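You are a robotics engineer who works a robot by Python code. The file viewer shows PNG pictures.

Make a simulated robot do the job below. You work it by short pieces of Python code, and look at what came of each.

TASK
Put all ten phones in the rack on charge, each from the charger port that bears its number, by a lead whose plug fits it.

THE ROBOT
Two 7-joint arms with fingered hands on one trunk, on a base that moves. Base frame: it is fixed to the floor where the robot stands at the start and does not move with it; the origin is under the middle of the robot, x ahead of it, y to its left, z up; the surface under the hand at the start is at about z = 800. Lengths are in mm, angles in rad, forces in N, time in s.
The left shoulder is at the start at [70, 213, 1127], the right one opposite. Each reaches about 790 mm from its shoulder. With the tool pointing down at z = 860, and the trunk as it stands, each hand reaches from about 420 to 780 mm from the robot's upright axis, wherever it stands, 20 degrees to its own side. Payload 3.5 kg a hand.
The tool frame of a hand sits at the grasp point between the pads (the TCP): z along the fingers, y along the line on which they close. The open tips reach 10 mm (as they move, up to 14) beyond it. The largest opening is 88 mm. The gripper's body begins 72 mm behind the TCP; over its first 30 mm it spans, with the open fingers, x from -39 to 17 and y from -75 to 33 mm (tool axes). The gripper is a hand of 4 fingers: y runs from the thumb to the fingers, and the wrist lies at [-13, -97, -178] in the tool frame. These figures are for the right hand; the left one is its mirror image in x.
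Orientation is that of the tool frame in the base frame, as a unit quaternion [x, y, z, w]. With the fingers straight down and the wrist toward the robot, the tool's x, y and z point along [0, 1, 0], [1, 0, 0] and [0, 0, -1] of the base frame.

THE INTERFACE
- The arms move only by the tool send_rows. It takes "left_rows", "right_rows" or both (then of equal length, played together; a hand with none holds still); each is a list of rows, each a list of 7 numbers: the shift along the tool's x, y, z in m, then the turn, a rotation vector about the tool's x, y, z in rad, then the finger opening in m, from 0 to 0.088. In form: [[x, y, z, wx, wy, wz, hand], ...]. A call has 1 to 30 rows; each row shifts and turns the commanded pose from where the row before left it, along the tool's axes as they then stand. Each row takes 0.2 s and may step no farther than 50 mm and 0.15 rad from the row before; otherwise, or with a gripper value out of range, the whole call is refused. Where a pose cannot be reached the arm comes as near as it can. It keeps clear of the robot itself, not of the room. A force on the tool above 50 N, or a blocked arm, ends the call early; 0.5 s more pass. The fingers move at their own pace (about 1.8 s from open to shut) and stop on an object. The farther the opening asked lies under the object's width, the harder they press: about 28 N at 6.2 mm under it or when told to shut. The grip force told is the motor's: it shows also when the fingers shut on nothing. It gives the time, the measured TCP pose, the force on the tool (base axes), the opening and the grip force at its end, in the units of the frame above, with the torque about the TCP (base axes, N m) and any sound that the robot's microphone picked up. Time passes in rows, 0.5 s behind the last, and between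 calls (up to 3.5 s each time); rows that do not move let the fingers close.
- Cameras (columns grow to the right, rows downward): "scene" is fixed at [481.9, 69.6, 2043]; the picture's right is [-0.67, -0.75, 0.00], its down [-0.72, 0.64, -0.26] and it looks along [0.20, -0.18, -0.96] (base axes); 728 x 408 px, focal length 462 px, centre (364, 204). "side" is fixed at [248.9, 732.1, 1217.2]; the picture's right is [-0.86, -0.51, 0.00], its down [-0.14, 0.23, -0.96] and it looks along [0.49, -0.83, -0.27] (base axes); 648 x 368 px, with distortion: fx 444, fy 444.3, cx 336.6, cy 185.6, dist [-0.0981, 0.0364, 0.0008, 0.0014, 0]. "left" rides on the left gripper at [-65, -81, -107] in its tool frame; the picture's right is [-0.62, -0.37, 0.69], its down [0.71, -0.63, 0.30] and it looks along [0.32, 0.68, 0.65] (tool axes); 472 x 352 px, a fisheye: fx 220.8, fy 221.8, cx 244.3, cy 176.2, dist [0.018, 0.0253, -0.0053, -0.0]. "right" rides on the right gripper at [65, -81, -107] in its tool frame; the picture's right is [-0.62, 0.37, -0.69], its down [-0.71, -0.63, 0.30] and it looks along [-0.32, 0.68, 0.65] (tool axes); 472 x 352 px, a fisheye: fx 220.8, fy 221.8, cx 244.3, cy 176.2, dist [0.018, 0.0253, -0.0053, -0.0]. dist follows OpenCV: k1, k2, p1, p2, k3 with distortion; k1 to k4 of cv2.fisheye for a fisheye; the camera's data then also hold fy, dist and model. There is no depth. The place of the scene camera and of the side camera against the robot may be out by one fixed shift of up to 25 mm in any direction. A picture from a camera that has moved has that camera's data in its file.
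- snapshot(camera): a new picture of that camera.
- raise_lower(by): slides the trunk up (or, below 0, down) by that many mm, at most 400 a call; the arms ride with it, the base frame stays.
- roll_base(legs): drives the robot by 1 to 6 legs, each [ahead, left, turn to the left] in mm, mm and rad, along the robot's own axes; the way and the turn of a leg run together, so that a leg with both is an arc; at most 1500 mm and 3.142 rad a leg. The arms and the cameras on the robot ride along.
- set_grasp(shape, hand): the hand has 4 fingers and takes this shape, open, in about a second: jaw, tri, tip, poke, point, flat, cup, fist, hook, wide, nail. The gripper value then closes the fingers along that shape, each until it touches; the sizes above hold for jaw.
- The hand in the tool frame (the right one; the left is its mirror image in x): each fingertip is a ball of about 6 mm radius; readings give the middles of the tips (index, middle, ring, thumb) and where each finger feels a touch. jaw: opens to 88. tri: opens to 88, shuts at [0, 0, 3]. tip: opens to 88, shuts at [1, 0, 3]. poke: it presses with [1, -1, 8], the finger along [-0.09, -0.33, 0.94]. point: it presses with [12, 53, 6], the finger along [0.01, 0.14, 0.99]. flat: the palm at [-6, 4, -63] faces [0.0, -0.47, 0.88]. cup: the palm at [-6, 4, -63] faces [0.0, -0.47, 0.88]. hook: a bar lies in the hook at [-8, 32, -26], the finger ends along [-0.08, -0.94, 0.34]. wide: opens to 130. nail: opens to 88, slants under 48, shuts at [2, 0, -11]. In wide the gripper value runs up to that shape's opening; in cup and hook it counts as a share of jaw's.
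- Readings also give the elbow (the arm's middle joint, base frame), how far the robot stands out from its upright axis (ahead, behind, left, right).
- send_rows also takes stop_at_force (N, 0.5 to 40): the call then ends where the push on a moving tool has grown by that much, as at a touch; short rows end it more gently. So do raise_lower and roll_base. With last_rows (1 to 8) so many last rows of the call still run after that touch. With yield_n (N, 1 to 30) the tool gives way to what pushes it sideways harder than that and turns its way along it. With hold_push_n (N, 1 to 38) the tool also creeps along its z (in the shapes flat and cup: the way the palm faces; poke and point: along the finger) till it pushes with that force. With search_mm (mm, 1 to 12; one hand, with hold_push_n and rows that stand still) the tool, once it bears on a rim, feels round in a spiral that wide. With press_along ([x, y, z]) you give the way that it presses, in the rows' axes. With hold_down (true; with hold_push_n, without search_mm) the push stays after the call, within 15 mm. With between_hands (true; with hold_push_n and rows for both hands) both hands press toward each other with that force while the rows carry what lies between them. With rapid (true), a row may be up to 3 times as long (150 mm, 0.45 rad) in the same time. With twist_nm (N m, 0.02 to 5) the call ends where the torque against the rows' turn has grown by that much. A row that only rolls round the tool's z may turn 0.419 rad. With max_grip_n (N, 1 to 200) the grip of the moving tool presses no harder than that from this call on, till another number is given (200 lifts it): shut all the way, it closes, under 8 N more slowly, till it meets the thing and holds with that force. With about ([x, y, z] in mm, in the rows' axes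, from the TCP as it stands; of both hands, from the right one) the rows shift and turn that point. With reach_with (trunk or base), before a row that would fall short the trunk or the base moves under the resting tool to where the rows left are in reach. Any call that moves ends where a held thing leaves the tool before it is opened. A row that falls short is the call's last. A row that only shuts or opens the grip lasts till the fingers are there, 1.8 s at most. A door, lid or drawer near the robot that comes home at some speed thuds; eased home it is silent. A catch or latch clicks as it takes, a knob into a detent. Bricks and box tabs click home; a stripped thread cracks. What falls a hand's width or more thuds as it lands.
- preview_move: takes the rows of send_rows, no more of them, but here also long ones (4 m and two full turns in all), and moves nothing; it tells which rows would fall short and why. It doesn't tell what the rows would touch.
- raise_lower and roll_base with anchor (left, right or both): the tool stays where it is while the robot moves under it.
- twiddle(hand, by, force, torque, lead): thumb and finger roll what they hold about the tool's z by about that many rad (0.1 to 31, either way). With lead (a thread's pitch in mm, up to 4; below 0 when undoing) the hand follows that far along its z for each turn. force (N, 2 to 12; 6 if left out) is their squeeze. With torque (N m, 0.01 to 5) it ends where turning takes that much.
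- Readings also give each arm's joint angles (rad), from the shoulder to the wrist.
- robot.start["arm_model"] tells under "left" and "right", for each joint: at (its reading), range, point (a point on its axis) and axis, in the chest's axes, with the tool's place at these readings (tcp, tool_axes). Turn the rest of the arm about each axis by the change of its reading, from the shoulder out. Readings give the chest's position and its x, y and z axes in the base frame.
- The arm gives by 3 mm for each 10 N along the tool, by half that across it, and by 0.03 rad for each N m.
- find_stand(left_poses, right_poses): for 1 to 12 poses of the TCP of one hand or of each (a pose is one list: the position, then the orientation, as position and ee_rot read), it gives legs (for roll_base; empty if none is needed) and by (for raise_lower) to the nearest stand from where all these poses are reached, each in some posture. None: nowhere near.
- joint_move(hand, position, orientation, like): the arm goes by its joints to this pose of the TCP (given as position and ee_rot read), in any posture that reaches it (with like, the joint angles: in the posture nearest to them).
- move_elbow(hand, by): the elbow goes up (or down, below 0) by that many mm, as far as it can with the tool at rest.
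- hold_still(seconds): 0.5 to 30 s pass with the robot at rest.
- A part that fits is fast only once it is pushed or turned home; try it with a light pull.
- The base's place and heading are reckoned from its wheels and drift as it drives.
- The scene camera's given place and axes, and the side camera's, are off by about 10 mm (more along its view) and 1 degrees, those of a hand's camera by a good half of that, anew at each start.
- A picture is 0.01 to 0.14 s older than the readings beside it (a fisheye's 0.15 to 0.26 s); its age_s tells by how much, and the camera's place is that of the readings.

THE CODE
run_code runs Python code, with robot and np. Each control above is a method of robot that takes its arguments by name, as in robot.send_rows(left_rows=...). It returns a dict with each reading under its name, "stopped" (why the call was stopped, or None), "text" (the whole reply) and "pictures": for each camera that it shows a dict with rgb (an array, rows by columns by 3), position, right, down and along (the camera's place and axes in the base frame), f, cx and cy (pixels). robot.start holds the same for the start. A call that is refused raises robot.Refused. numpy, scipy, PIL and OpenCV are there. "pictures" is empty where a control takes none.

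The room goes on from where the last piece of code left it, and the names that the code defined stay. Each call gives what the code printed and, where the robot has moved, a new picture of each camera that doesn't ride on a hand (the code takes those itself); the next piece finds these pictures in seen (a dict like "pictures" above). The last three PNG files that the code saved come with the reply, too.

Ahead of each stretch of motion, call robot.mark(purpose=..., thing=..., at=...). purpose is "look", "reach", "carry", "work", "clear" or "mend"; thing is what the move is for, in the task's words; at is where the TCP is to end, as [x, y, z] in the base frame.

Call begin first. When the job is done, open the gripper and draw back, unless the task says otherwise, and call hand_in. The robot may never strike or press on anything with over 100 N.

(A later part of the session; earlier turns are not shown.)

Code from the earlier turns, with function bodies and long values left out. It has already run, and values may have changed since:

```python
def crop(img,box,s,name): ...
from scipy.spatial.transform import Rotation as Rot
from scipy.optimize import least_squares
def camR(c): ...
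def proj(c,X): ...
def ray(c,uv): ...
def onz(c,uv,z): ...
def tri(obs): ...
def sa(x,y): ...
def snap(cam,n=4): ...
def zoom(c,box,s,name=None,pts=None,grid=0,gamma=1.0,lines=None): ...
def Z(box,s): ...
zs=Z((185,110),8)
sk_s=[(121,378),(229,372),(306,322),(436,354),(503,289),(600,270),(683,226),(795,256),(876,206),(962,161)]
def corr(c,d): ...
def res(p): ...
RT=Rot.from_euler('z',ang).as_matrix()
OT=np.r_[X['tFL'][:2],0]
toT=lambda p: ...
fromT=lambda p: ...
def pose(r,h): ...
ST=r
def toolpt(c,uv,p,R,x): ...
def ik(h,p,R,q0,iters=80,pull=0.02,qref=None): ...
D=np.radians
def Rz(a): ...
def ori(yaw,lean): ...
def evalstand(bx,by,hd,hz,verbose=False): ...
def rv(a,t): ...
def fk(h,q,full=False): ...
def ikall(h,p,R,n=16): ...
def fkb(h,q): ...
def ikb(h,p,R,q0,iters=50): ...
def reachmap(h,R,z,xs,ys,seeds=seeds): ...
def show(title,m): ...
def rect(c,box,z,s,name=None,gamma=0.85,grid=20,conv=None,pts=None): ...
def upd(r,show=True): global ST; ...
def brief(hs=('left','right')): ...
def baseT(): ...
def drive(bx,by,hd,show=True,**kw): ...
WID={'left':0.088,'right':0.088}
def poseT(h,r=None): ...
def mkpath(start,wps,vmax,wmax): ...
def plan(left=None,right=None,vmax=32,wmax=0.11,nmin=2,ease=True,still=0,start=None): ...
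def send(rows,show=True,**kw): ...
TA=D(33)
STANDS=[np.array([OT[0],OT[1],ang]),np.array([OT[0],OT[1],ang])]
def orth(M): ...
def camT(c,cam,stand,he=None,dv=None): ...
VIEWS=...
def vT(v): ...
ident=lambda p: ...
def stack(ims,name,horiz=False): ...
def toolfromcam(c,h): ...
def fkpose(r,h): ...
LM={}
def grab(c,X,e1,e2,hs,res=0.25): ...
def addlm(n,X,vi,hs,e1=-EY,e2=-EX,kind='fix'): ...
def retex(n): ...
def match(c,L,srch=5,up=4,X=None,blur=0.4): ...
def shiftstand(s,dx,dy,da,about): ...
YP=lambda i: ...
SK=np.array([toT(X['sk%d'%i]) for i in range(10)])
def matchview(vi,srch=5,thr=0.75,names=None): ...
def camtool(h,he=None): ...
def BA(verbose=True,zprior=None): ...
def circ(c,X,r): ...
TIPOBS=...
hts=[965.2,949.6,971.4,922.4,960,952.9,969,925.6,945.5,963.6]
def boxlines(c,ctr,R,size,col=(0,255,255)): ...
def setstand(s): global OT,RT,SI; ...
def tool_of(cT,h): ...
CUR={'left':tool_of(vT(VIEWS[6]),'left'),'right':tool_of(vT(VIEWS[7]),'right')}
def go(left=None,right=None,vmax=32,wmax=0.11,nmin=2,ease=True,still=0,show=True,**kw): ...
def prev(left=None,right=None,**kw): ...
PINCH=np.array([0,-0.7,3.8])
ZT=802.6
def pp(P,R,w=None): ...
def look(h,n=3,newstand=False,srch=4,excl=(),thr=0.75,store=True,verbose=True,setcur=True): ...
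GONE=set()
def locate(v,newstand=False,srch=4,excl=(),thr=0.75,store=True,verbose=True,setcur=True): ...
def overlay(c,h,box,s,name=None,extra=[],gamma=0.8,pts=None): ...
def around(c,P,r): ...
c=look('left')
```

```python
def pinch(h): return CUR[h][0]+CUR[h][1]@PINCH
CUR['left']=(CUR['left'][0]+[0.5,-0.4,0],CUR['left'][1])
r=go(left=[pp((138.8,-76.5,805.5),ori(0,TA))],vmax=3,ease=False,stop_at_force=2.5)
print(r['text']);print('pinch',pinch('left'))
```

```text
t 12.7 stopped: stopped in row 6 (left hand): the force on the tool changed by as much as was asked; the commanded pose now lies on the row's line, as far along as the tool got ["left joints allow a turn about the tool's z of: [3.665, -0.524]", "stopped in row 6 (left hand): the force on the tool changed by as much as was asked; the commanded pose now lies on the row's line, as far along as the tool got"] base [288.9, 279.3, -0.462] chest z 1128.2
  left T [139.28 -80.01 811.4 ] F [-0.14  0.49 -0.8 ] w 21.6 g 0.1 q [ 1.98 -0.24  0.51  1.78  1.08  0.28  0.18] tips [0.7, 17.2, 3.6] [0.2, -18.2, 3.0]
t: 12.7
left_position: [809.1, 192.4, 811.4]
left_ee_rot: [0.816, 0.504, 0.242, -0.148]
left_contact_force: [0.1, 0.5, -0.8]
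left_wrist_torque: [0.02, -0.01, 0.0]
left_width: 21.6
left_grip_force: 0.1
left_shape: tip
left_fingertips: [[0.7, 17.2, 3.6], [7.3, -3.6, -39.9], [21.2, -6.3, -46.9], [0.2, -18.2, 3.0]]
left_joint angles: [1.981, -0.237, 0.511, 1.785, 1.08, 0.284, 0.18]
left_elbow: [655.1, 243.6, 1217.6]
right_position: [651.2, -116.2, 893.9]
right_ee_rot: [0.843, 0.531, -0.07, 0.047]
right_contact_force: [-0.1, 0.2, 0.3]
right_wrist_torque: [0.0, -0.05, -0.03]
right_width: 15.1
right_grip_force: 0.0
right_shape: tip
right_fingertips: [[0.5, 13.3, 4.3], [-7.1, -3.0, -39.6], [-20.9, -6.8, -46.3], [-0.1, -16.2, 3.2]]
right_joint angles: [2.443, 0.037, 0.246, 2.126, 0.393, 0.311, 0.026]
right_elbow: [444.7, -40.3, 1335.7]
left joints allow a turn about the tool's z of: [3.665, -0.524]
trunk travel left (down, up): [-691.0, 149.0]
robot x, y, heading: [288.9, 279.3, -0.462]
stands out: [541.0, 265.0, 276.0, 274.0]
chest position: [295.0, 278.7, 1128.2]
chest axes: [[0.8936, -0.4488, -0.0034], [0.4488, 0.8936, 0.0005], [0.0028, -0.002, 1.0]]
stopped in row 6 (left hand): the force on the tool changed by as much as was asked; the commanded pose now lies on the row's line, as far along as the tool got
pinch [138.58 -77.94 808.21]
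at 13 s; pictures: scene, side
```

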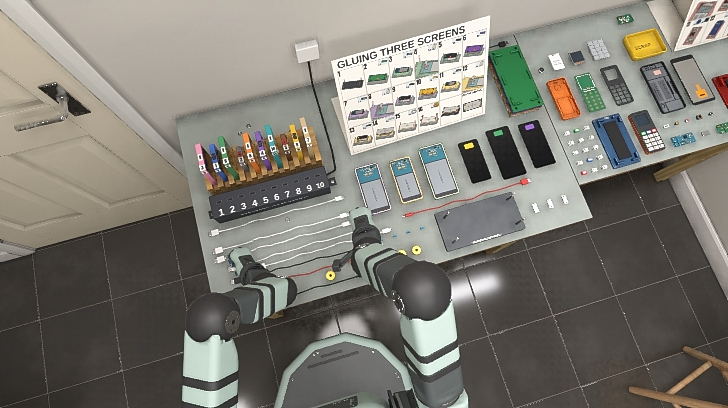

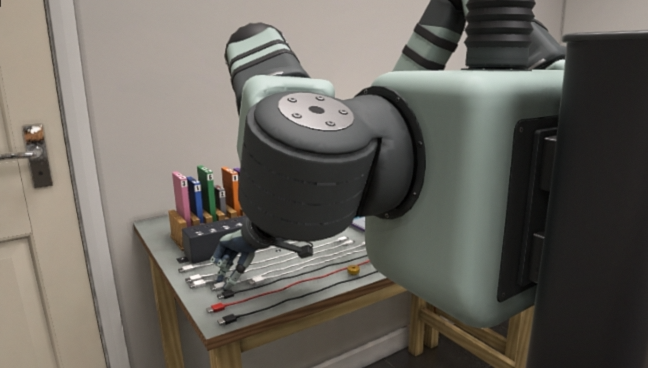

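```python
def grip(h,w,n=1,**kw):
    r=robot.send_rows(**{h+'_rows':[[0,0,0,0,0,0,w]]*n},**kw);WID[h]=w;upd(r,False);brief([h]);return r
c0=snap('left',3)
r=grip('left',0.0,max_grip_n=15)
print([l for l in r['text'].split('\n') if 'touch' in l])
c=snap('left',3)
stack([zoom(c0,(215,160,305,260),7,gamma=0.8,grid=10),zoom(c,(215,160,305,260),7,gamma=0.8,grid=10)],'a.png',True)
```

```text
t 13.6 stopped: None ["left joints allow a turn about the tool's z of: [3.84, -0.524]"] base [288.9, 279.3, -0.462] chest z 1128.2
  left T [139.49 -78.22 809.6 ] F [0.18 0.54 0.9 ] w 9.2 g 8.3 q [ 1.98 -0.24  0.51  1.78  1.08  0.29  0.18] tips [0.1, 10.4, 4.3] [-0.1, -12.6, 2.9]
['left_touch: [[-1.3, 8.1, 4.7], -, -, [-0.7, -9.0, 2.7]]']
at 14 s; pictures: scene, side, a.png
```

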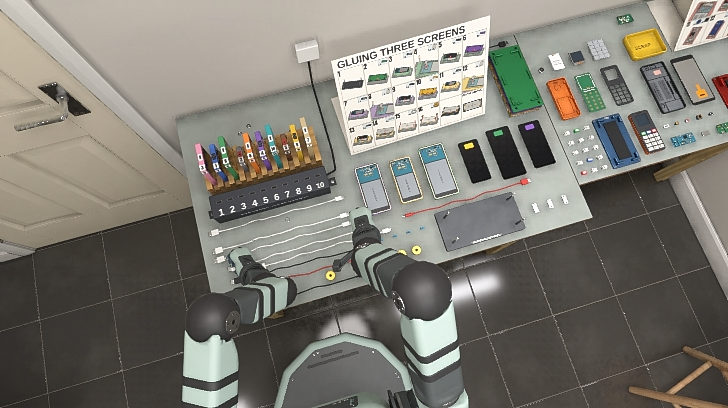

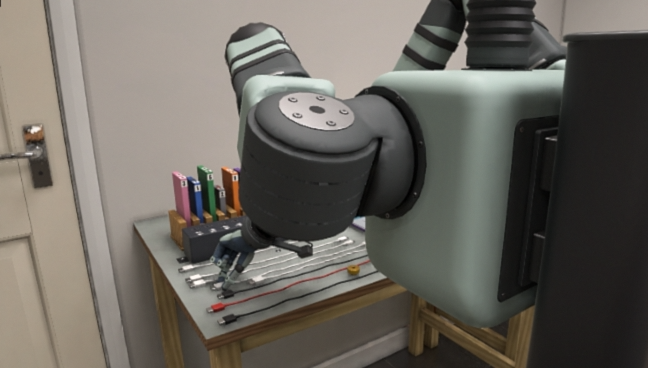

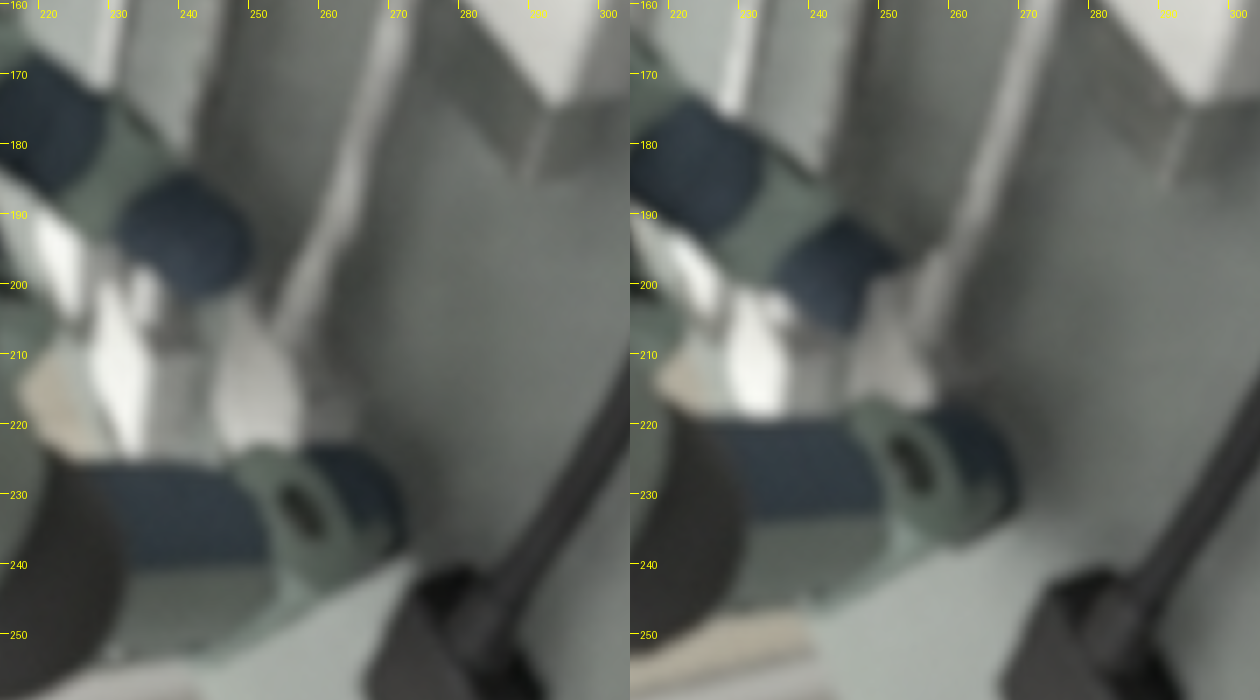

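```python
GR={}
CUR['left']=(pp((138.8,-76.8,808.2),ori(0,TA))[0],ori(0,TA))
def setgrasp(h,ctr,dirn,Rg=None,Pg=None):
    "plug frame in tool: origin body centre, z along the plug to its tip, y along its width"
    p,R=CUR[h];z=R.T@np.array(dirn,float);y=np.array([0,1.,0]);z[1]=0;z/=np.linalg.norm(z);o=R.T@(np.array(ctr,float)-p);o[1]=PINCH[1]
    GR[h]=(o,np.array([np.cross(y,z),y,z]).T)
setgrasp('left',(138.8,-73,ZT+3.8),(0,1,0));print(GR['left'])
robot.mark(purpose='carry',thing='big plug of a white lead',at=fromT([138.8,-82,835]).tolist())
go(left=[pp((138.8,-77,820),ori(0,TA))],vmax=6,ease=False)
print([l for l in ST['text'].split('\n') if 'touch' in l])
robot.mark(purpose='reach',thing='small plug of the white lead',at=fromT([143,-413,822]).tolist())
TW=D(42)
go(left=[pp((138.8,-82,835),ori(0,D(15))),pp((138.8,-84,842),ori(0,D(5)))],right=[pp((142.7,-412,840),ori(0,-D(34)),0.017),pp((142.7,-413.5,822),ori(0,-TW),0.017)],vmax=25,wmax=0.09)
print([l for l in ST['text'].split('\n') if 'touch' in l])
GONE.add('W3A')
c=look('right');cl=snap('left')
stack([overlay(c,'right',around(c,[143,-415,812],45),7,extra=boxlines(c,np.array([142.8,-417.8,ZT+3.2]),np.eye(3),(11.5,19,6.4))),zoom(cl,(215,160,305,250),7,gamma=0.8,grid=10)],'a.png',True)
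stack([zoom(cl,(0,0,472,352),1.7),zoom(c,(0,0,472,352),1.7)],'b.png',True)
```

```text
(array([ 2.21, -0.7 ,  7.38]), array([[ 0.54,  0.  ,  0.84],
       [ 0.  ,  1.  ,  0.  ],
       [-0.84,  0.  ,  0.54]]))
t 14.5 stopped: None ["left joints allow a turn about the tool's z of: [3.84, -0.524]"] base [288.9, 279.3, -0.462] chest z 1128.4
  left T [140.57 -79.46 821.  ] F [-0.72 -0.14 -0.5 ] w 13.2 g 6.6 q [ 1.99 -0.18  0.57  1.8   1.14  0.3   0.15] tips [-1.4, 11.1, 2.7] [0.0, -13.2, 1.9]
['left_touch: [[-1.1, 6.5, 3.1], -, -, [-1.5, -9.0, 1.6]]']
t 17.5 stopped: None ["left joints allow a turn about the tool's z of: [3.665, -0.698]", "right joints allow a turn about the tool's z of: [0.175, -3.491]"] base [288.9, 279.3, -0.462] chest z 1126.5
  left T [139.6  -83.98 843.9 ] F [-0.58 -0.4  -0.2 ] w 13.3 g 6.8 q [ 2.15  0.26  0.59  2.03  0.72  0.45 -0.01] tips [-1.4, 11.1, 2.7] [-2.2, -12.2, 2.1]
  right T [ 142.49 -411.47  826.5 ] F [ 0.35  1.07 -0.6 ] w 15.0 g 0.0 q [ 1.99 -0.3   0.46  1.77  1.14  0.22  0.15] tips [0.5, 13.3, 4.3] [0.5, -15.1, 2.9]
['left_touch: [[-1.2, 6.2, 3.2], -, -, [-1.2, -8.6, 2.7]]']
right n 6 inl 3 med 0.8 dv [0.39 0.75 1.83] [-0.62 -1.2  -0.2 ] sd [0.52 0.63 0.45] ['W0P', 'W1P', 'W3P']
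  pinch at [ 142.32 -413.34  824.45] was [ 142.7 -413.5  822. ] dR [3.54 3.71 0.93]
at 17 s; pictures: scene, side, a.png, b.png
```

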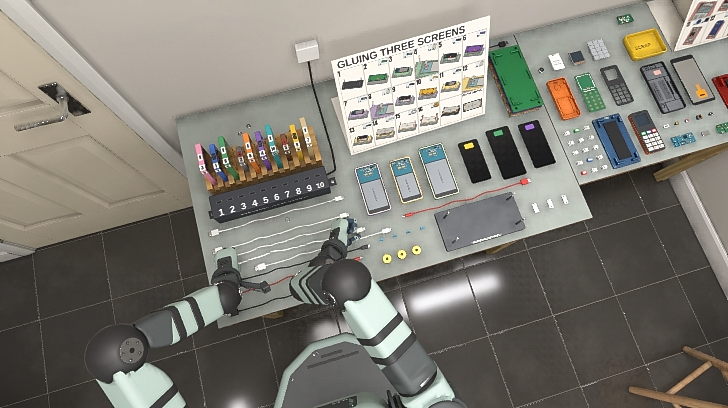

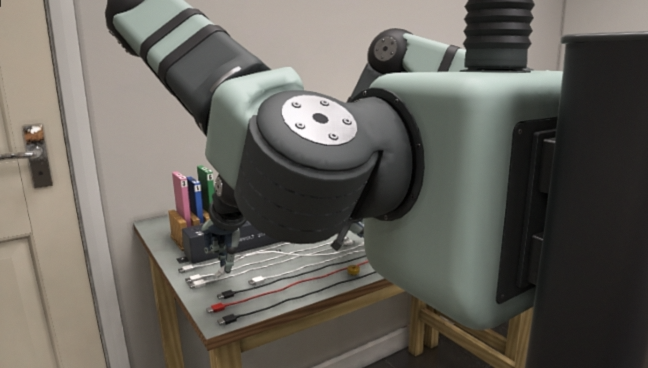

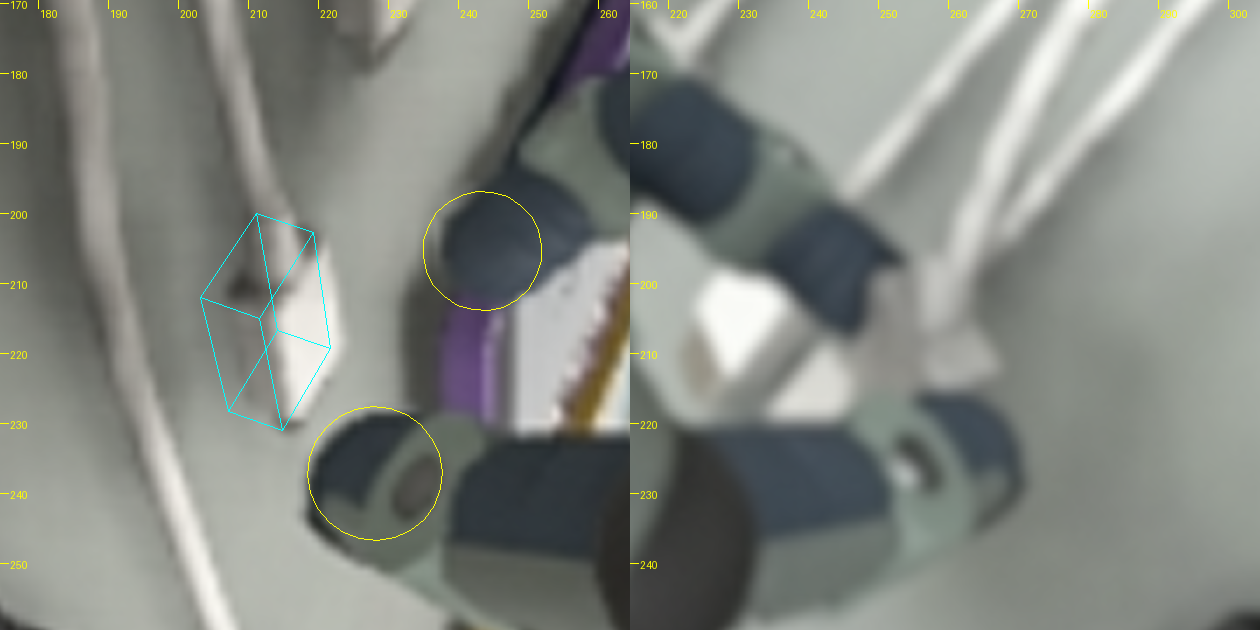

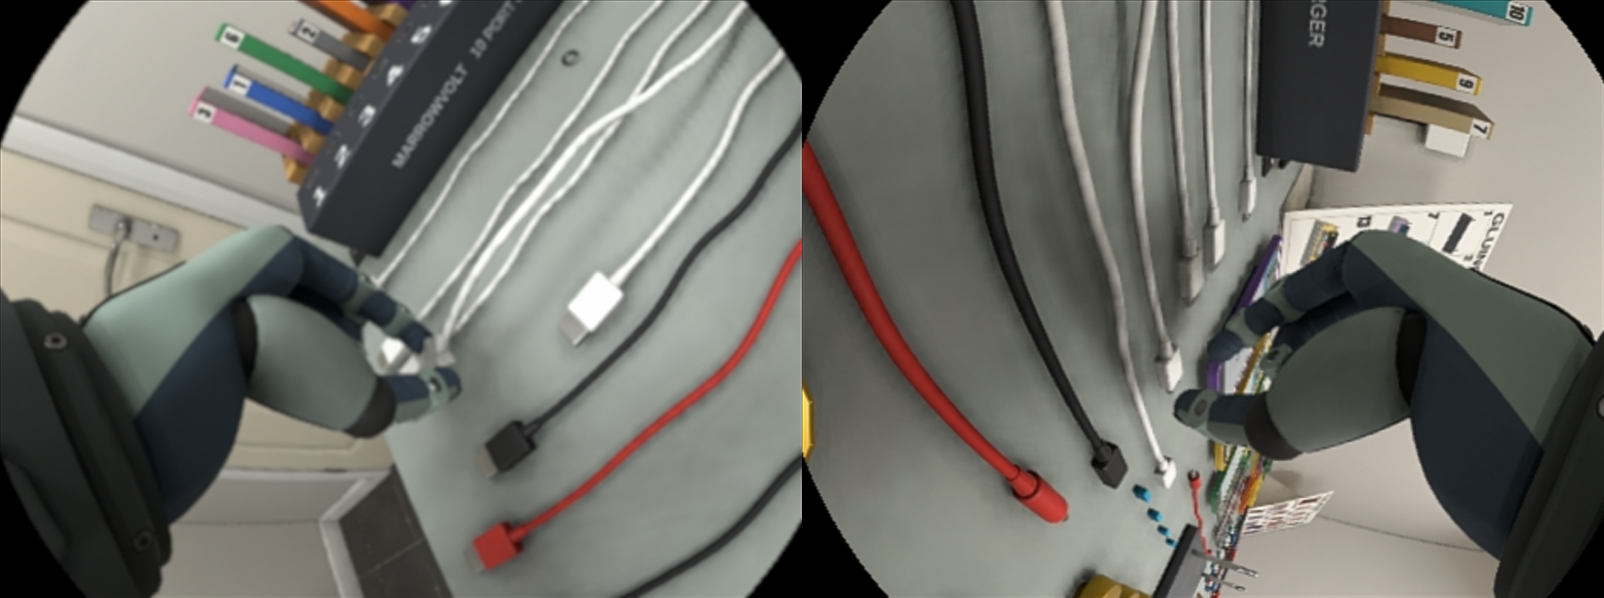

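```python
CUR['right']=(pp((142.4,-413.4,823.2),ori(0,-TW))[0],ori(0,-TW))
r=go(right=[pp((142.7,-413.8,805.5),ori(0,-TW))],vmax=3,ease=False,stop_at_force=2.5)
print('pinch',pinch('right'))
c0=snap('right',3)
r=grip('right',0.0,n=3,max_grip_n=25)
def touch(): print([l for l in ST['text'].split('\n') if 'touch' in l and 'left' in l or 'right_touch' in l])
touch()
c=snap('right',3)
stack([zoom(c0,(190,170,280,260),7,gamma=0.8,grid=10),zoom(c,(190,170,280,260),7,gamma=0.8,grid=10)],'a.png',True)
```

```text
t 19.4 stopped: stopped in row 6 (right hand): the force on the tool changed by as much as was asked; the commanded pose now lies on the row's line, as far along as the tool got ["right joints allow a turn about the tool's z of: [0.175, -3.316]", "stopped in row 6 (right hand): the force on the tool changed by as much as was asked; the commanded pose now lies on the row's line, as far along as the tool got"] base [288.9, 279.3, -0.462] chest z 1128.7
  right T [ 143.16 -411.92  810.6 ] F [ 0.4  -0.36  0.  ] w 14.5 g 0.0 q [ 1.92 -0.28  0.48  1.73  1.19  0.27  0.13] tips [0.5, 13.3, 4.3] [0.5, -15.1, 2.9]
pinch [ 142.46 -414.46  807.78]
t 21.1 stopped: None ["right joints allow a turn about the tool's z of: [0.175, -3.316]"] base [288.9, 279.3, -0.462] chest z 1128.7
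  right T [ 142.94 -412.14  810.1 ] F [ 0.63  0.09 -0.6 ] w 2.5 g 24.9 q [ 1.92 -0.28  0.47  1.73  1.19  0.27  0.13] tips [5.9, -19.9, -9.6] [-2.5, 13.4, -6.3]
['left_touch: [[-1.1, 7.3, 2.7], -, -, [-1.0, -8.5, 2.3]]']
at 21 s; pictures: scene, side, a.png
```

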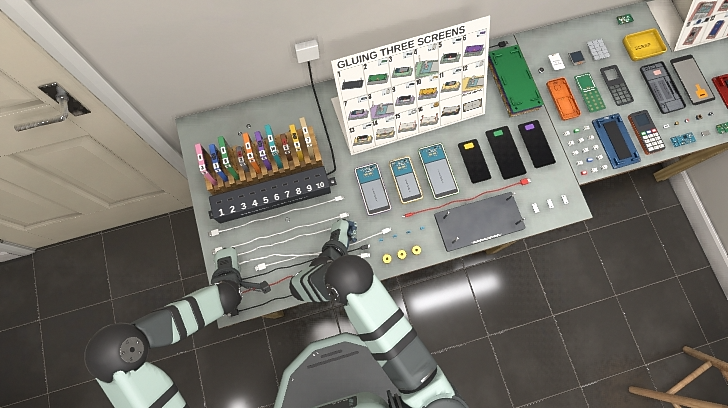

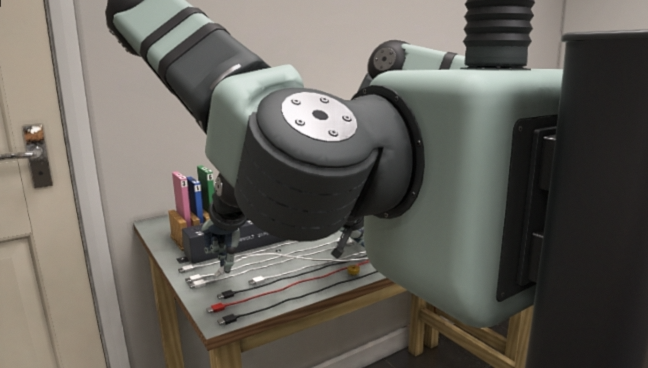

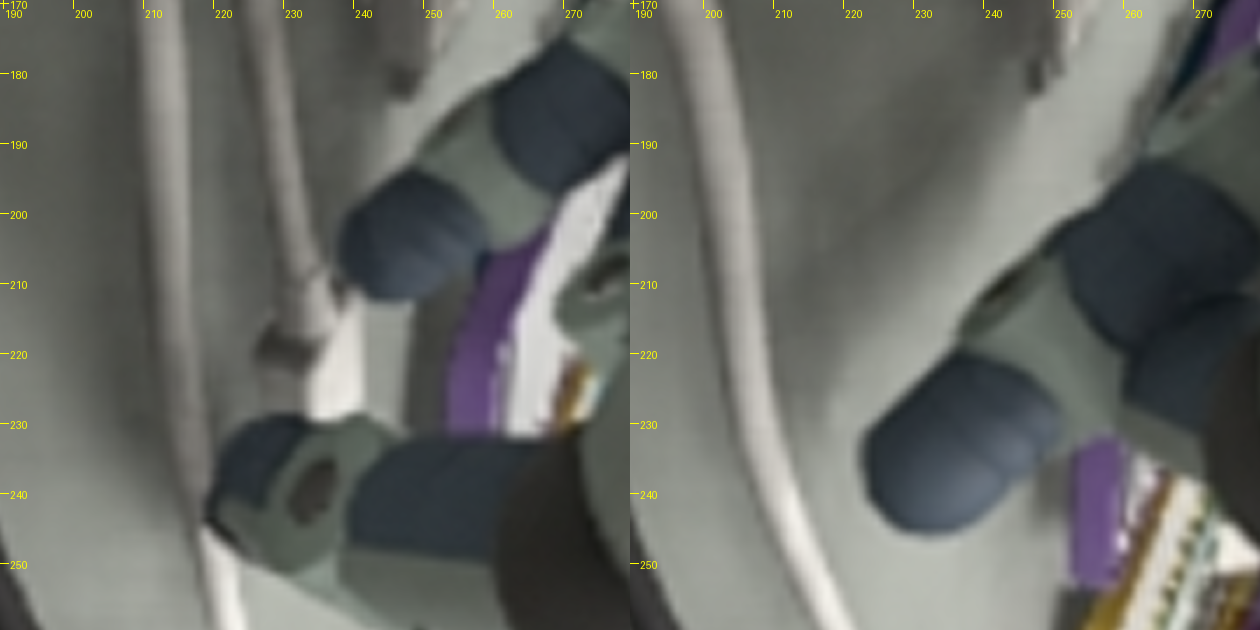

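```python
cs=snap('scene',6);cl=snap('left');cr=snap('right')
rect(camT(cs,'scene',STANDS[0]),(-10,300,-560,10),808,2.5,'a.png',conv=ident)
stack([zoom(cl,(0,0,472,352),1.7),zoom(cr,(0,0,472,352),1.7)],'b.png',True)
```

```text
at 21 s; pictures: a.png, b.png
```

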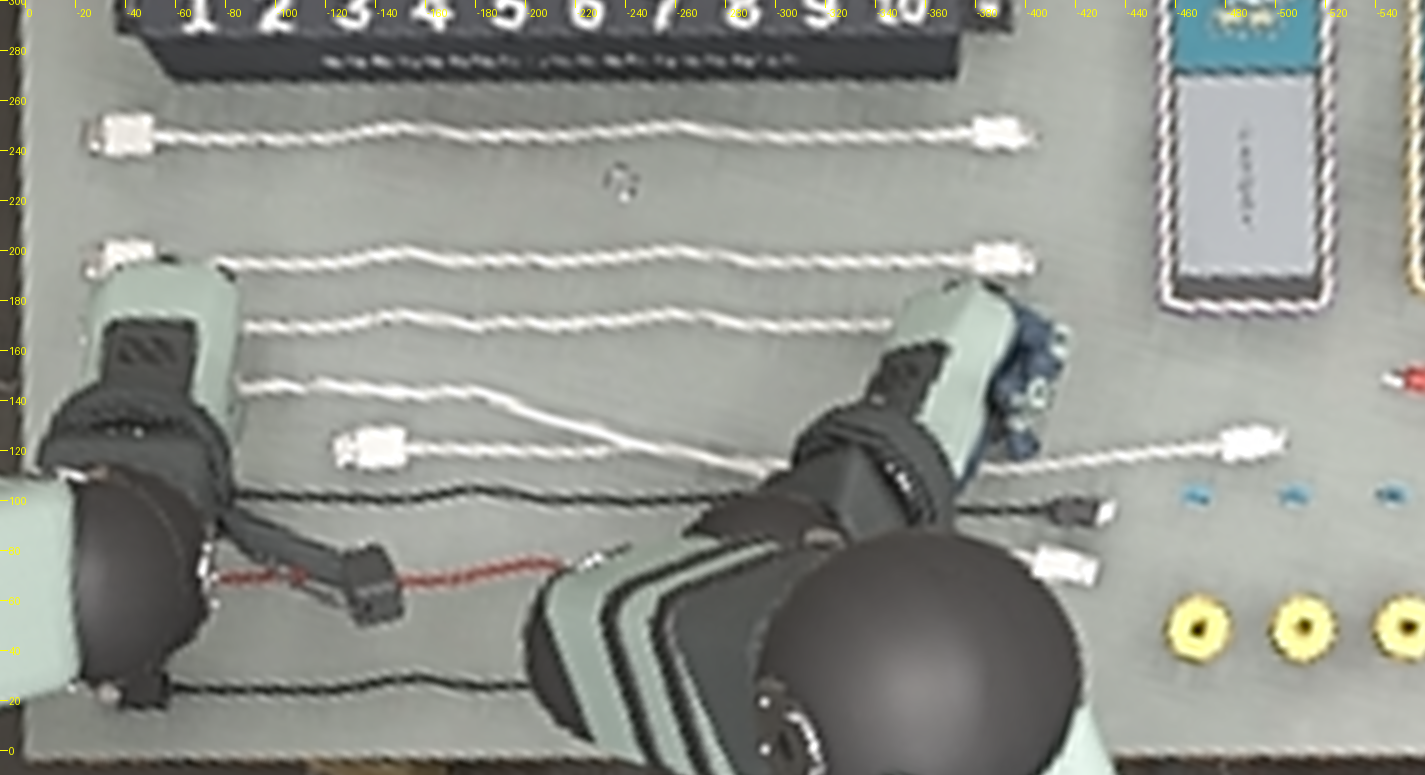

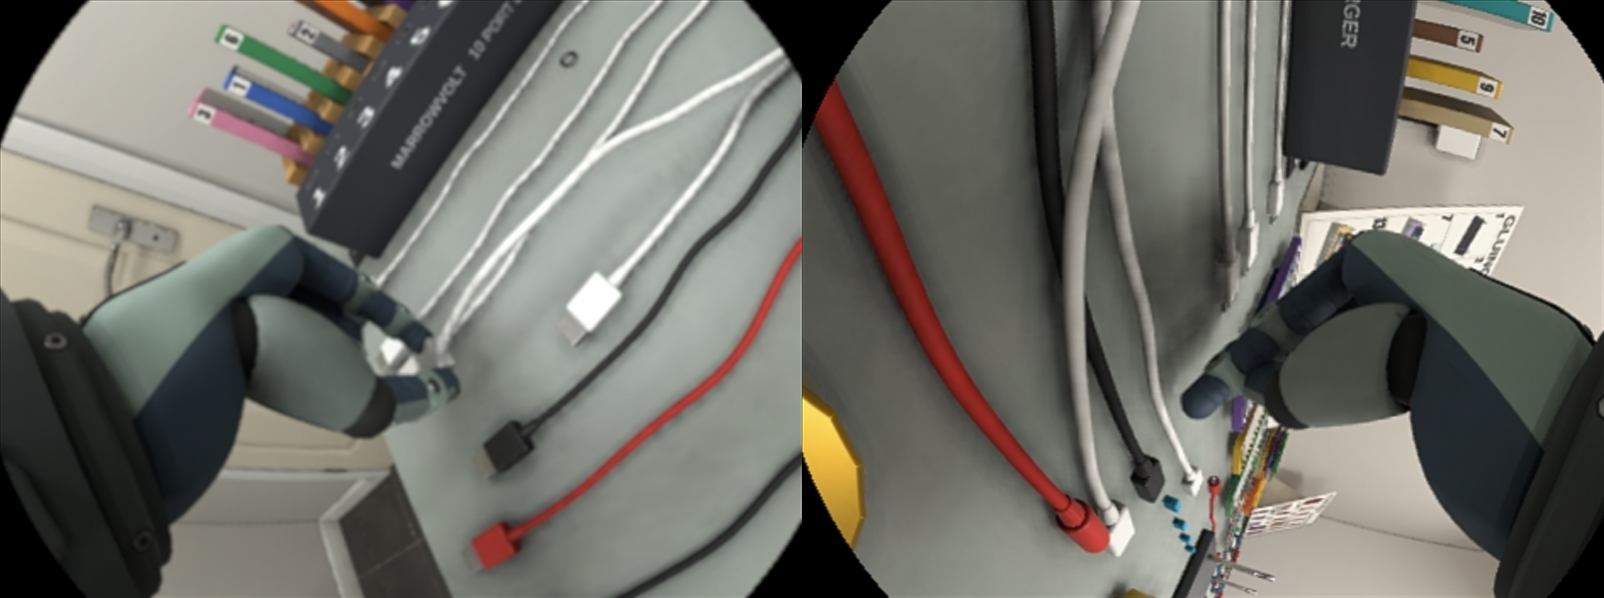

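```python
robot.mark(purpose='mend',thing='small plug of the white lead',at=fromT([90,-420,860]).tolist())
CUR['right']=(pp((142.7,-413.8,808),ori(0,-TW))[0],ori(0,-TW))
go(right=[pp((142,-415,828),ori(0,-D(38)),0.02),pp((100,-425,865),ori(0,-D(15)),0.02)],vmax=25,wmax=0.09,still=2,max_grip_n=7)
GONE.add('W3P')
c=look('right');cs=snap('scene',6)
stack([rect(c,(40,130,-450,-350),807,7,conv=ident,gamma=1.2,grid=10),rect(camT(cs,'scene',STANDS[0]),(40,130,-450,-350),807,7,conv=ident,grid=10)],'a.png',True)
zoom(c,(0,0,472,352),2.5,'b.png')
```

```text
t 24.0 stopped: None ["right joints allow a turn about the tool's z of: [2.094, -3.316]"] base [288.9, 279.3, -0.462] chest z 1128.7
  right T [  99.74 -426.42  868.9 ] F [ 0.18  0.09 -0.5 ] w 18.8 g 0.2 q [2.27 0.2  0.55 2.22 0.87 0.46 0.12] tips [1.4, 16.6, 3.2] [0.0, -16.4, 2.1]
right n 15 inl 15 med 0.3 dv [0.41 0.43 0.48] [ 0.12 -0.01 -1.58] sd [0.22 0.24 0.25] ['n9', 'n10', 'nut0', 'nut1', 'nut2', 'nut3', 'sp0', 'sp1', 'sp2', 'W0P', 'W1P', 'W2P', 'K1P', 'K0P', 'screwR']
  pinch at [  98.86 -425.77  865.69] was [ 100. -425.  865.] dR [-2.28  2.47  2.77]
at 24 s; pictures: scene, side, a.png, b.png
```

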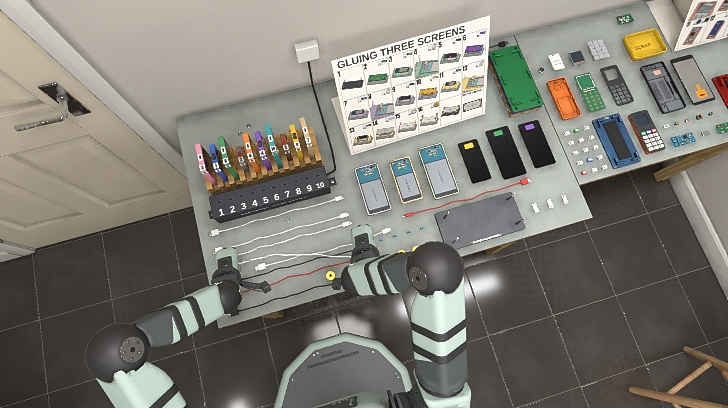

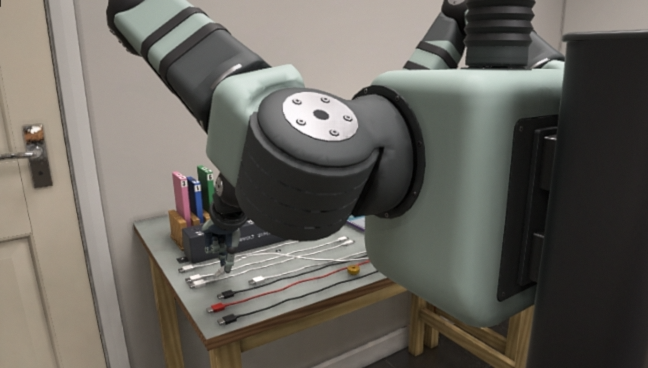

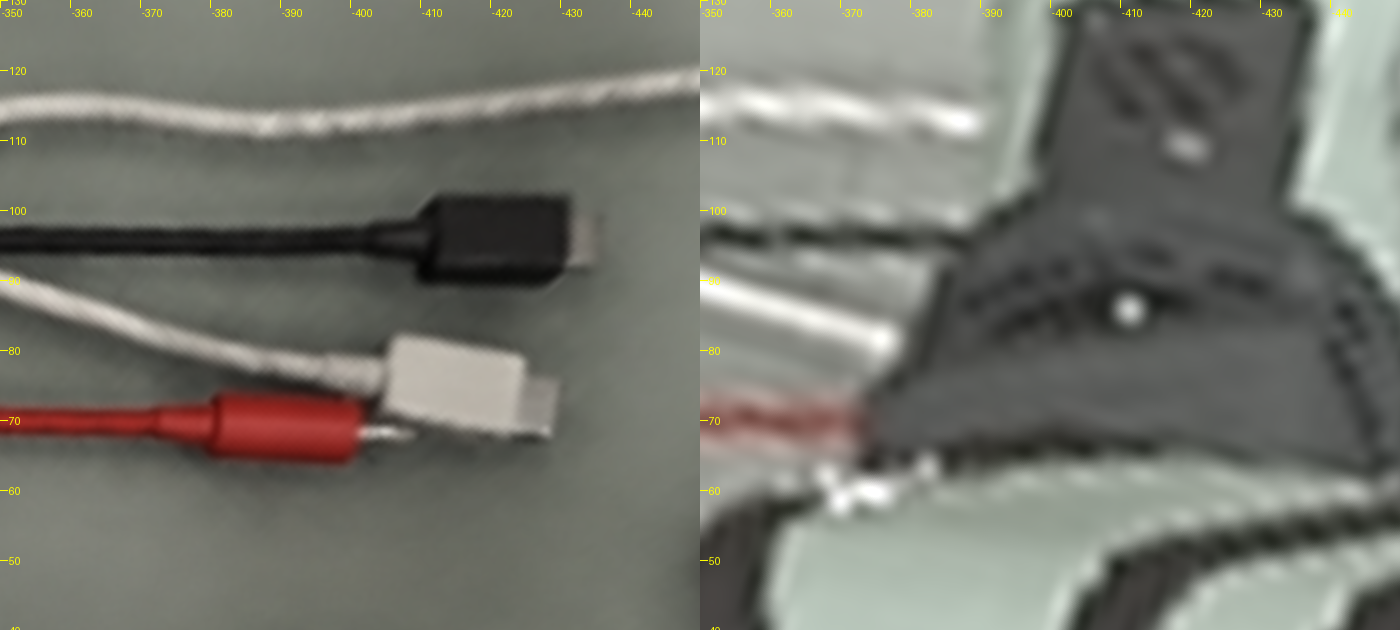

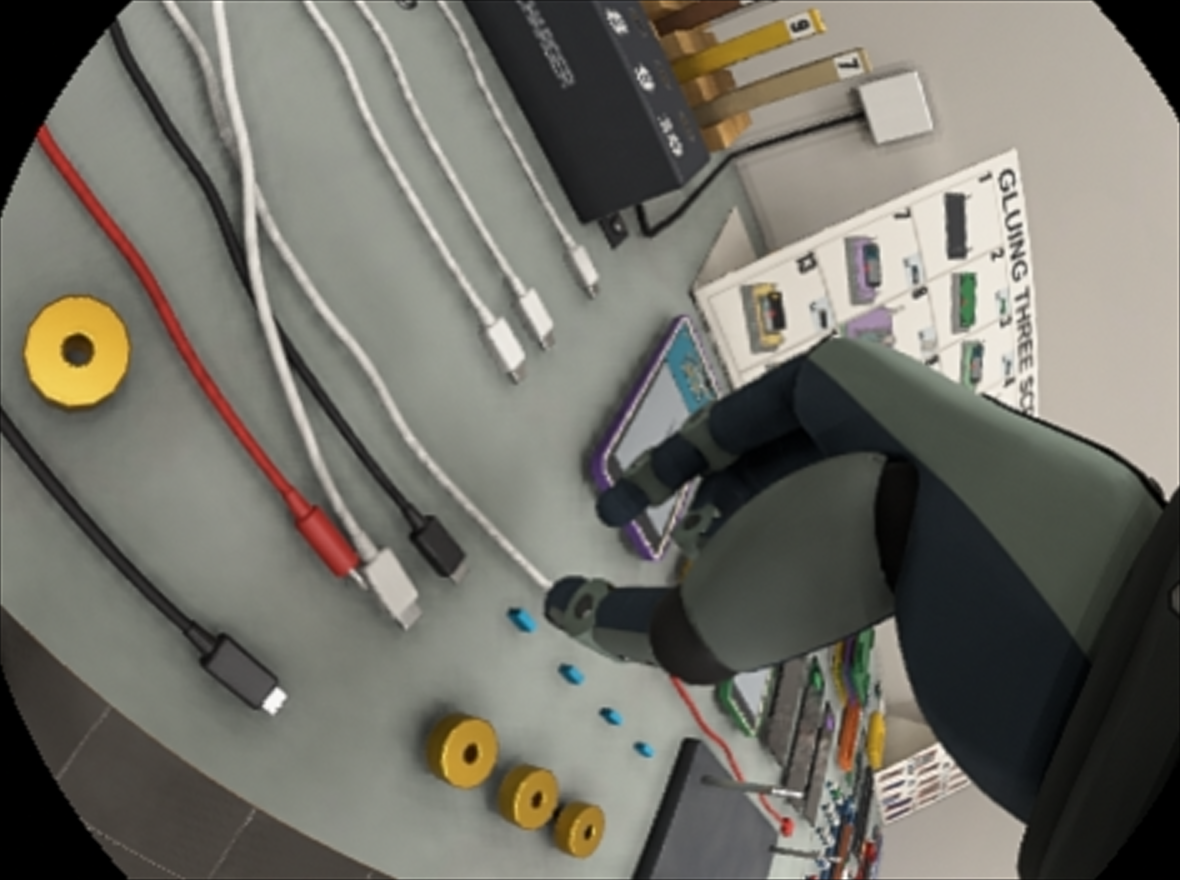

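```python
w=[pp((136,-112,836),ori(0,D(12)))]
prev(left=w)
go(left=w,vmax=10,wmax=0.05)
touch()
c=look('right',verbose=False)
rect(c,(30,130,-490,-350),807,7,'a.png',conv=ident,gamma=1.2,grid=10)
```

```text
3 ['every row is in reach']
t 26.2 stopped: None ["left joints allow a turn about the tool's z of: [4.189, -1.222]"] base [288.9, 279.3, -0.462] chest z 1129.2
  left T [ 135.72 -111.14  837.8 ] F [-0.4  -0.31 -0.9 ] w 13.3 g 6.5 q [2.1  0.06 0.64 1.96 0.88 0.4  0.14] tips [-1.4, 11.1, 2.7] [-0.8, -12.9, 2.1]
['left_touch: [[-0.6, 7.2, 2.6], -, -, [-1.2, -8.6, 2.0]]']
at 26 s; pictures: scene, side, a.png
```

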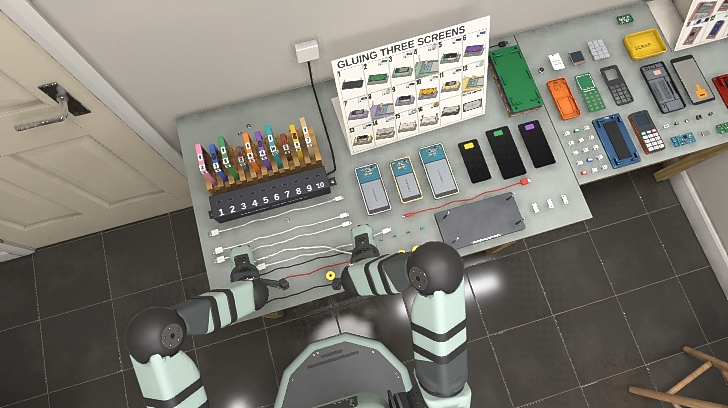

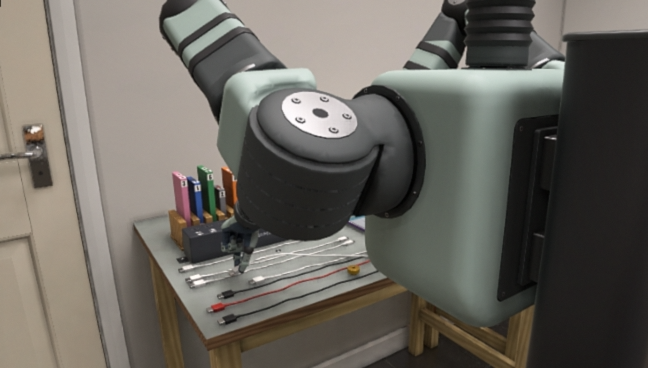

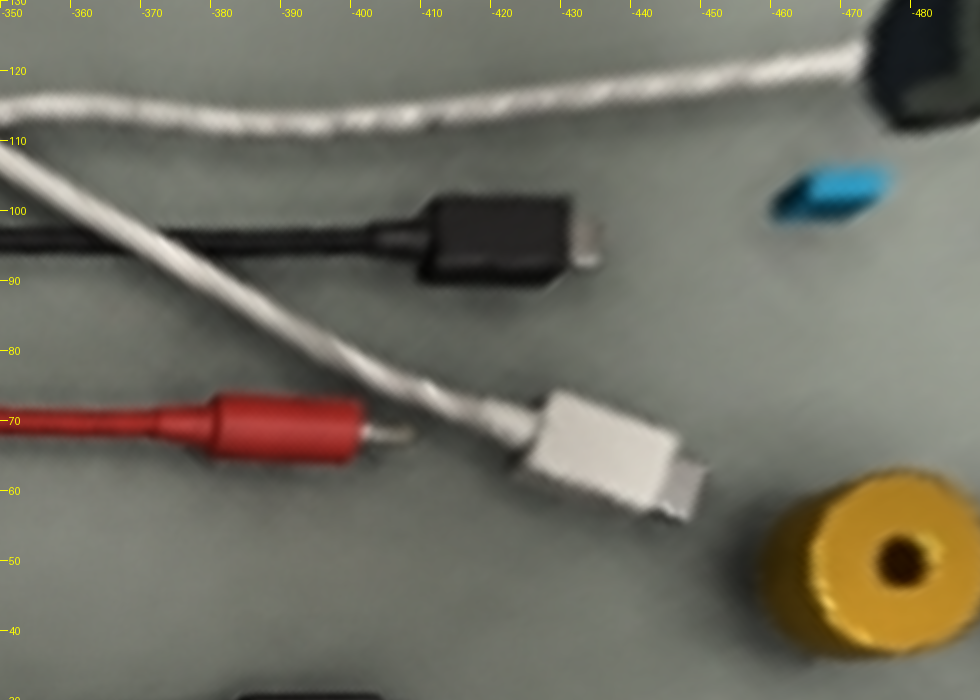

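```python
def drive(bx,by,hd=0.,show=False,**kw):
    b=baseT();d=Rz(-b[2])@np.array([bx-b[0],by-b[1],0]);phi=hd-b[2]
    if abs(phi)<0.02: phi=0.
    leg=Rz(-phi/2)@d/np.sinc(phi/2/np.pi);old={h:poseT(h) for h in CUR}
    r=robot.roll_base(legs=[[float(leg[0]),float(leg[1]),float(phi)]],**kw);upd(r,show)
    STANDS.append(STANDS[SI].copy());setstand(len(STANDS)-1);b2=baseT()
    for h in CUR:
        if kw.get('anchor') in(h,'both'): CUR[h]=poseT(h);continue
        A=Rz(b2[2]-b[2]);CUR[h]=(A@(CUR[h][0]-[b[0],b[1],0])+[b2[0],b2[1],0],A@CUR[h][1])
    print('drive: stopped',r['stopped'],'baseT',b2);return r
def relocate(h,**kw):
    "after a drive: fix the stand by one hand's picture, carry the other hand along"
    o='left' if h=='right' else 'right';p,R=CUR[o];pw,Rw=fromT(p),RT@R
    c=look(h,newstand=True,srch=kw.pop('srch',10),**kw);CUR[o]=(toT(pw),RT.T@Rw);return c
b=baseT();drive(b[0]-62,b[1]+12,0.);GONE|={'W4A'}
c=relocate('right');cl=look('left');touch()
cs=snap('scene',6)
rect(c,(10,110,-490,-350),807,7,'a.png',conv=ident,gamma=1.2,grid=10)
rect(camT(cs,'scene',STANDS[0]),(-10,300,-560,10),808,2.5,'b.png',conv=ident)
```

```text
drive: stopped None baseT [-423.32 -220.96    0.  ]
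right n 12 inl 8 med 0.44 dv [-2.16  1.57  1.93] [-1.98 -1.28 -2.24] sd [0.31 0.33 0.33] ['n8', 'n9', 'nut0', 'nut2', 'nut3', 'ring', 'W1P', 'W2P']
baseT [-425.25 -218.53   -0.  ]
  pinch at [  37.49 -412.08  867.68] was [  39.17 -411.96  866.  ] dR [0.26 0.19 5.47]
left n 6 inl 6 med 0.25 dv [-0.06 -1.12  3.74] [-1.44 -2.59 -0.5 ] sd [0.7  0.58 0.45] ['n1', 'n2', 'n3', 'n4', 'n5', 'ring']
  pinch at [ 74.09 -96.21 837.77] was [ 75.84 -96.98 836.  ] dR [-0.17 -3.75  3.47]
['left_touch: [[-0.2, 6.8, 3.4], -, -, [-0.8, -9.2, 1.7]]']
at 28 s; pictures: scene, side, a.png, b.png
```

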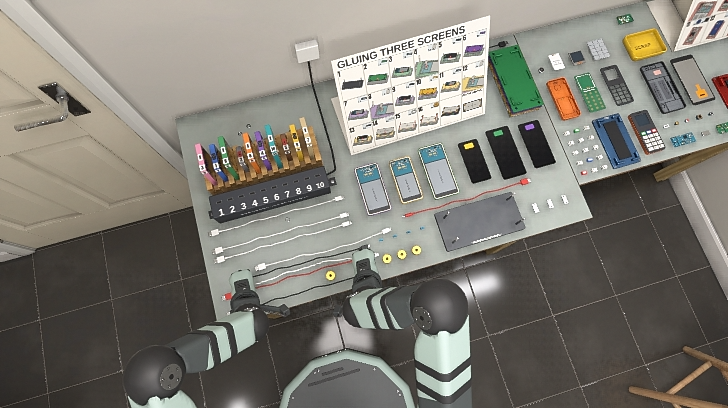

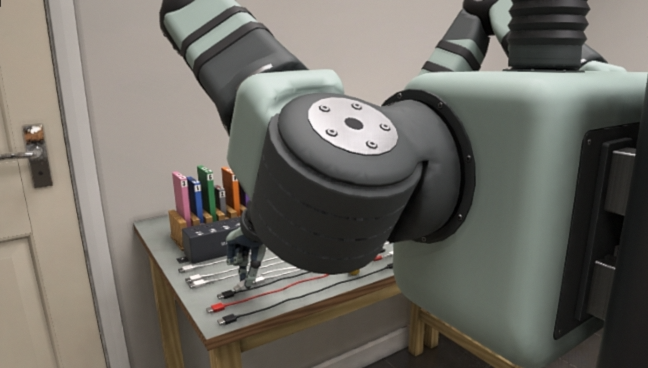

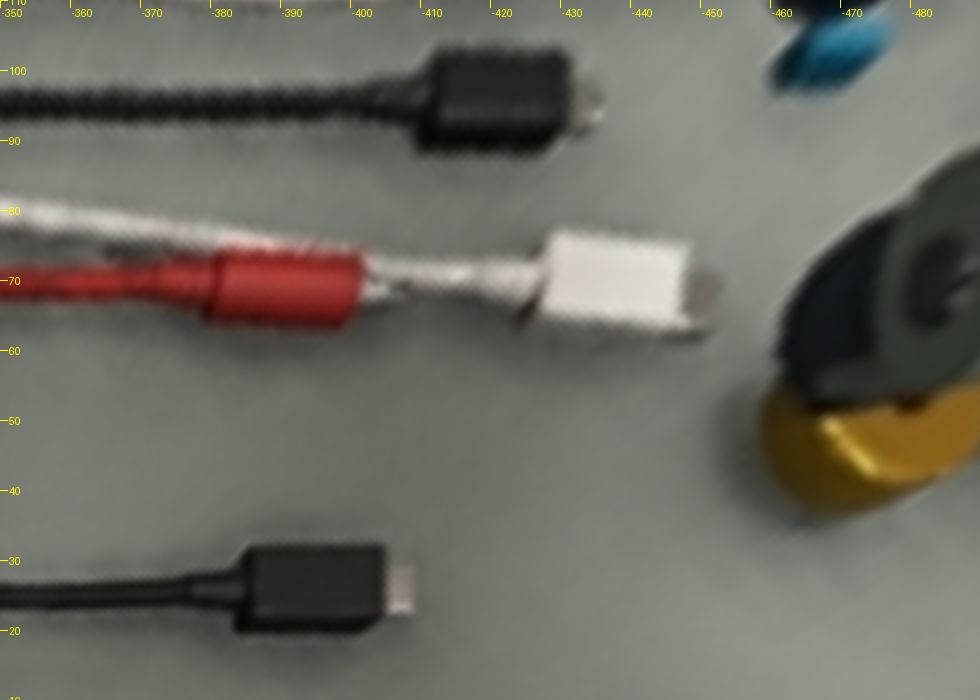

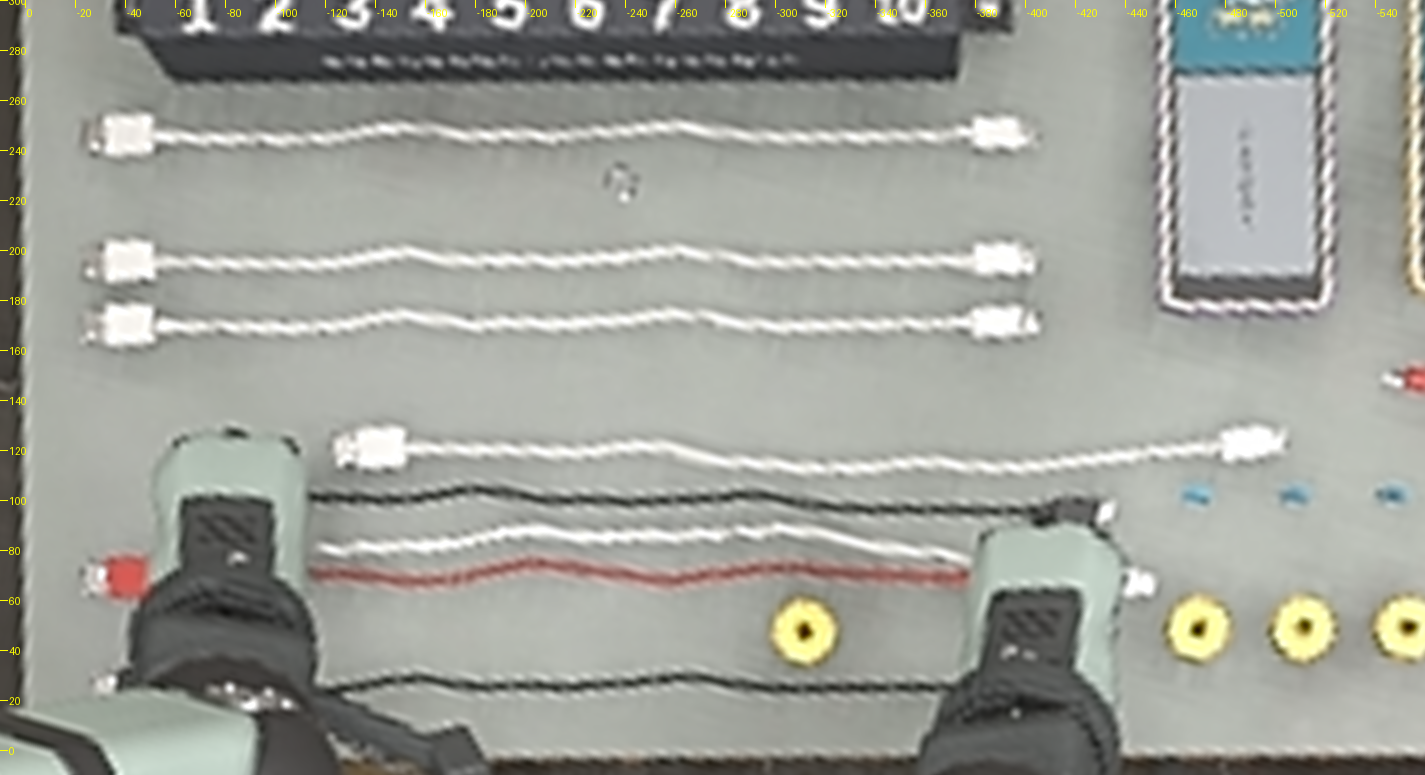

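```python
def rectpt(c,box,z,s,px,z2):
    P=np.array([[box[1]-v/s,box[3]-u/s,z] for u,v in px]);o=c['position'];return o+(P-o)*((z2-o[2])/(z-o[2]))
Q=rectpt(c,(10,110,-490,-350),807,7,[(552,231),(688,243),(682,325),(543,315)],809.2);ctr=Q.mean(0);dv_=(Q[1]+Q[2]-Q[0]-Q[3])/2
print(ctr,np.linalg.norm(dv_),np.linalg.norm(Q[0]+Q[1]-Q[2]-Q[3])/2)
dirn=dv_/np.linalg.norm(dv_);yaw=np.arctan2(dirn[0],-dirn[1]);print(np.degrees(yaw))
Pg=ctr-3.5*dirn;Rg=ori(yaw,-TW)
w=[pp((Pg[0]-3,Pg[1]+1,838),ori(yaw,-D(34)),0.017),pp((Pg[0],Pg[1],819),Rg,0.017)]
r=prev(right=w)
if 'every row' in r['text']:
    go(right=w,vmax=22,wmax=0.09)
    c=look('right')
    overlay(c,'right',around(c,[ctr[0],ctr[1],810],45),10,'a.png',extra=boxlines(c,np.array([ctr[0],ctr[1],ZT+3.3]),Rz(yaw),(11.7,19.3,6.5)))
```

```text
[  68.57 -436.34  809.2 ] 19.41434241422952 11.729476093605475
-4.573921259900881
6 ['every row is in reach']
t 30.2 stopped: None ["right joints allow a turn about the tool's z of: [0.175, -3.665]"] base [243.4, 319.9, -0.466] chest z 1128.2
  right T [  69.05 -430.3   819.6 ] F [ 0.22 -0.45  0.4 ] w 19.7 g 0.1 q [ 1.95 -0.23  0.45  1.8   1.19  0.25  0.2 ] tips [-0.6, 13.9, 2.8] [-0.1, -15.1, 2.1]
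no landmarks
  pinch at [  68.76 -432.48  816.41] was [  68.85 -432.85  819.  ] dR [-1.82 -1.83  0.01]
at 30 s; pictures: scene, side, a.png
```

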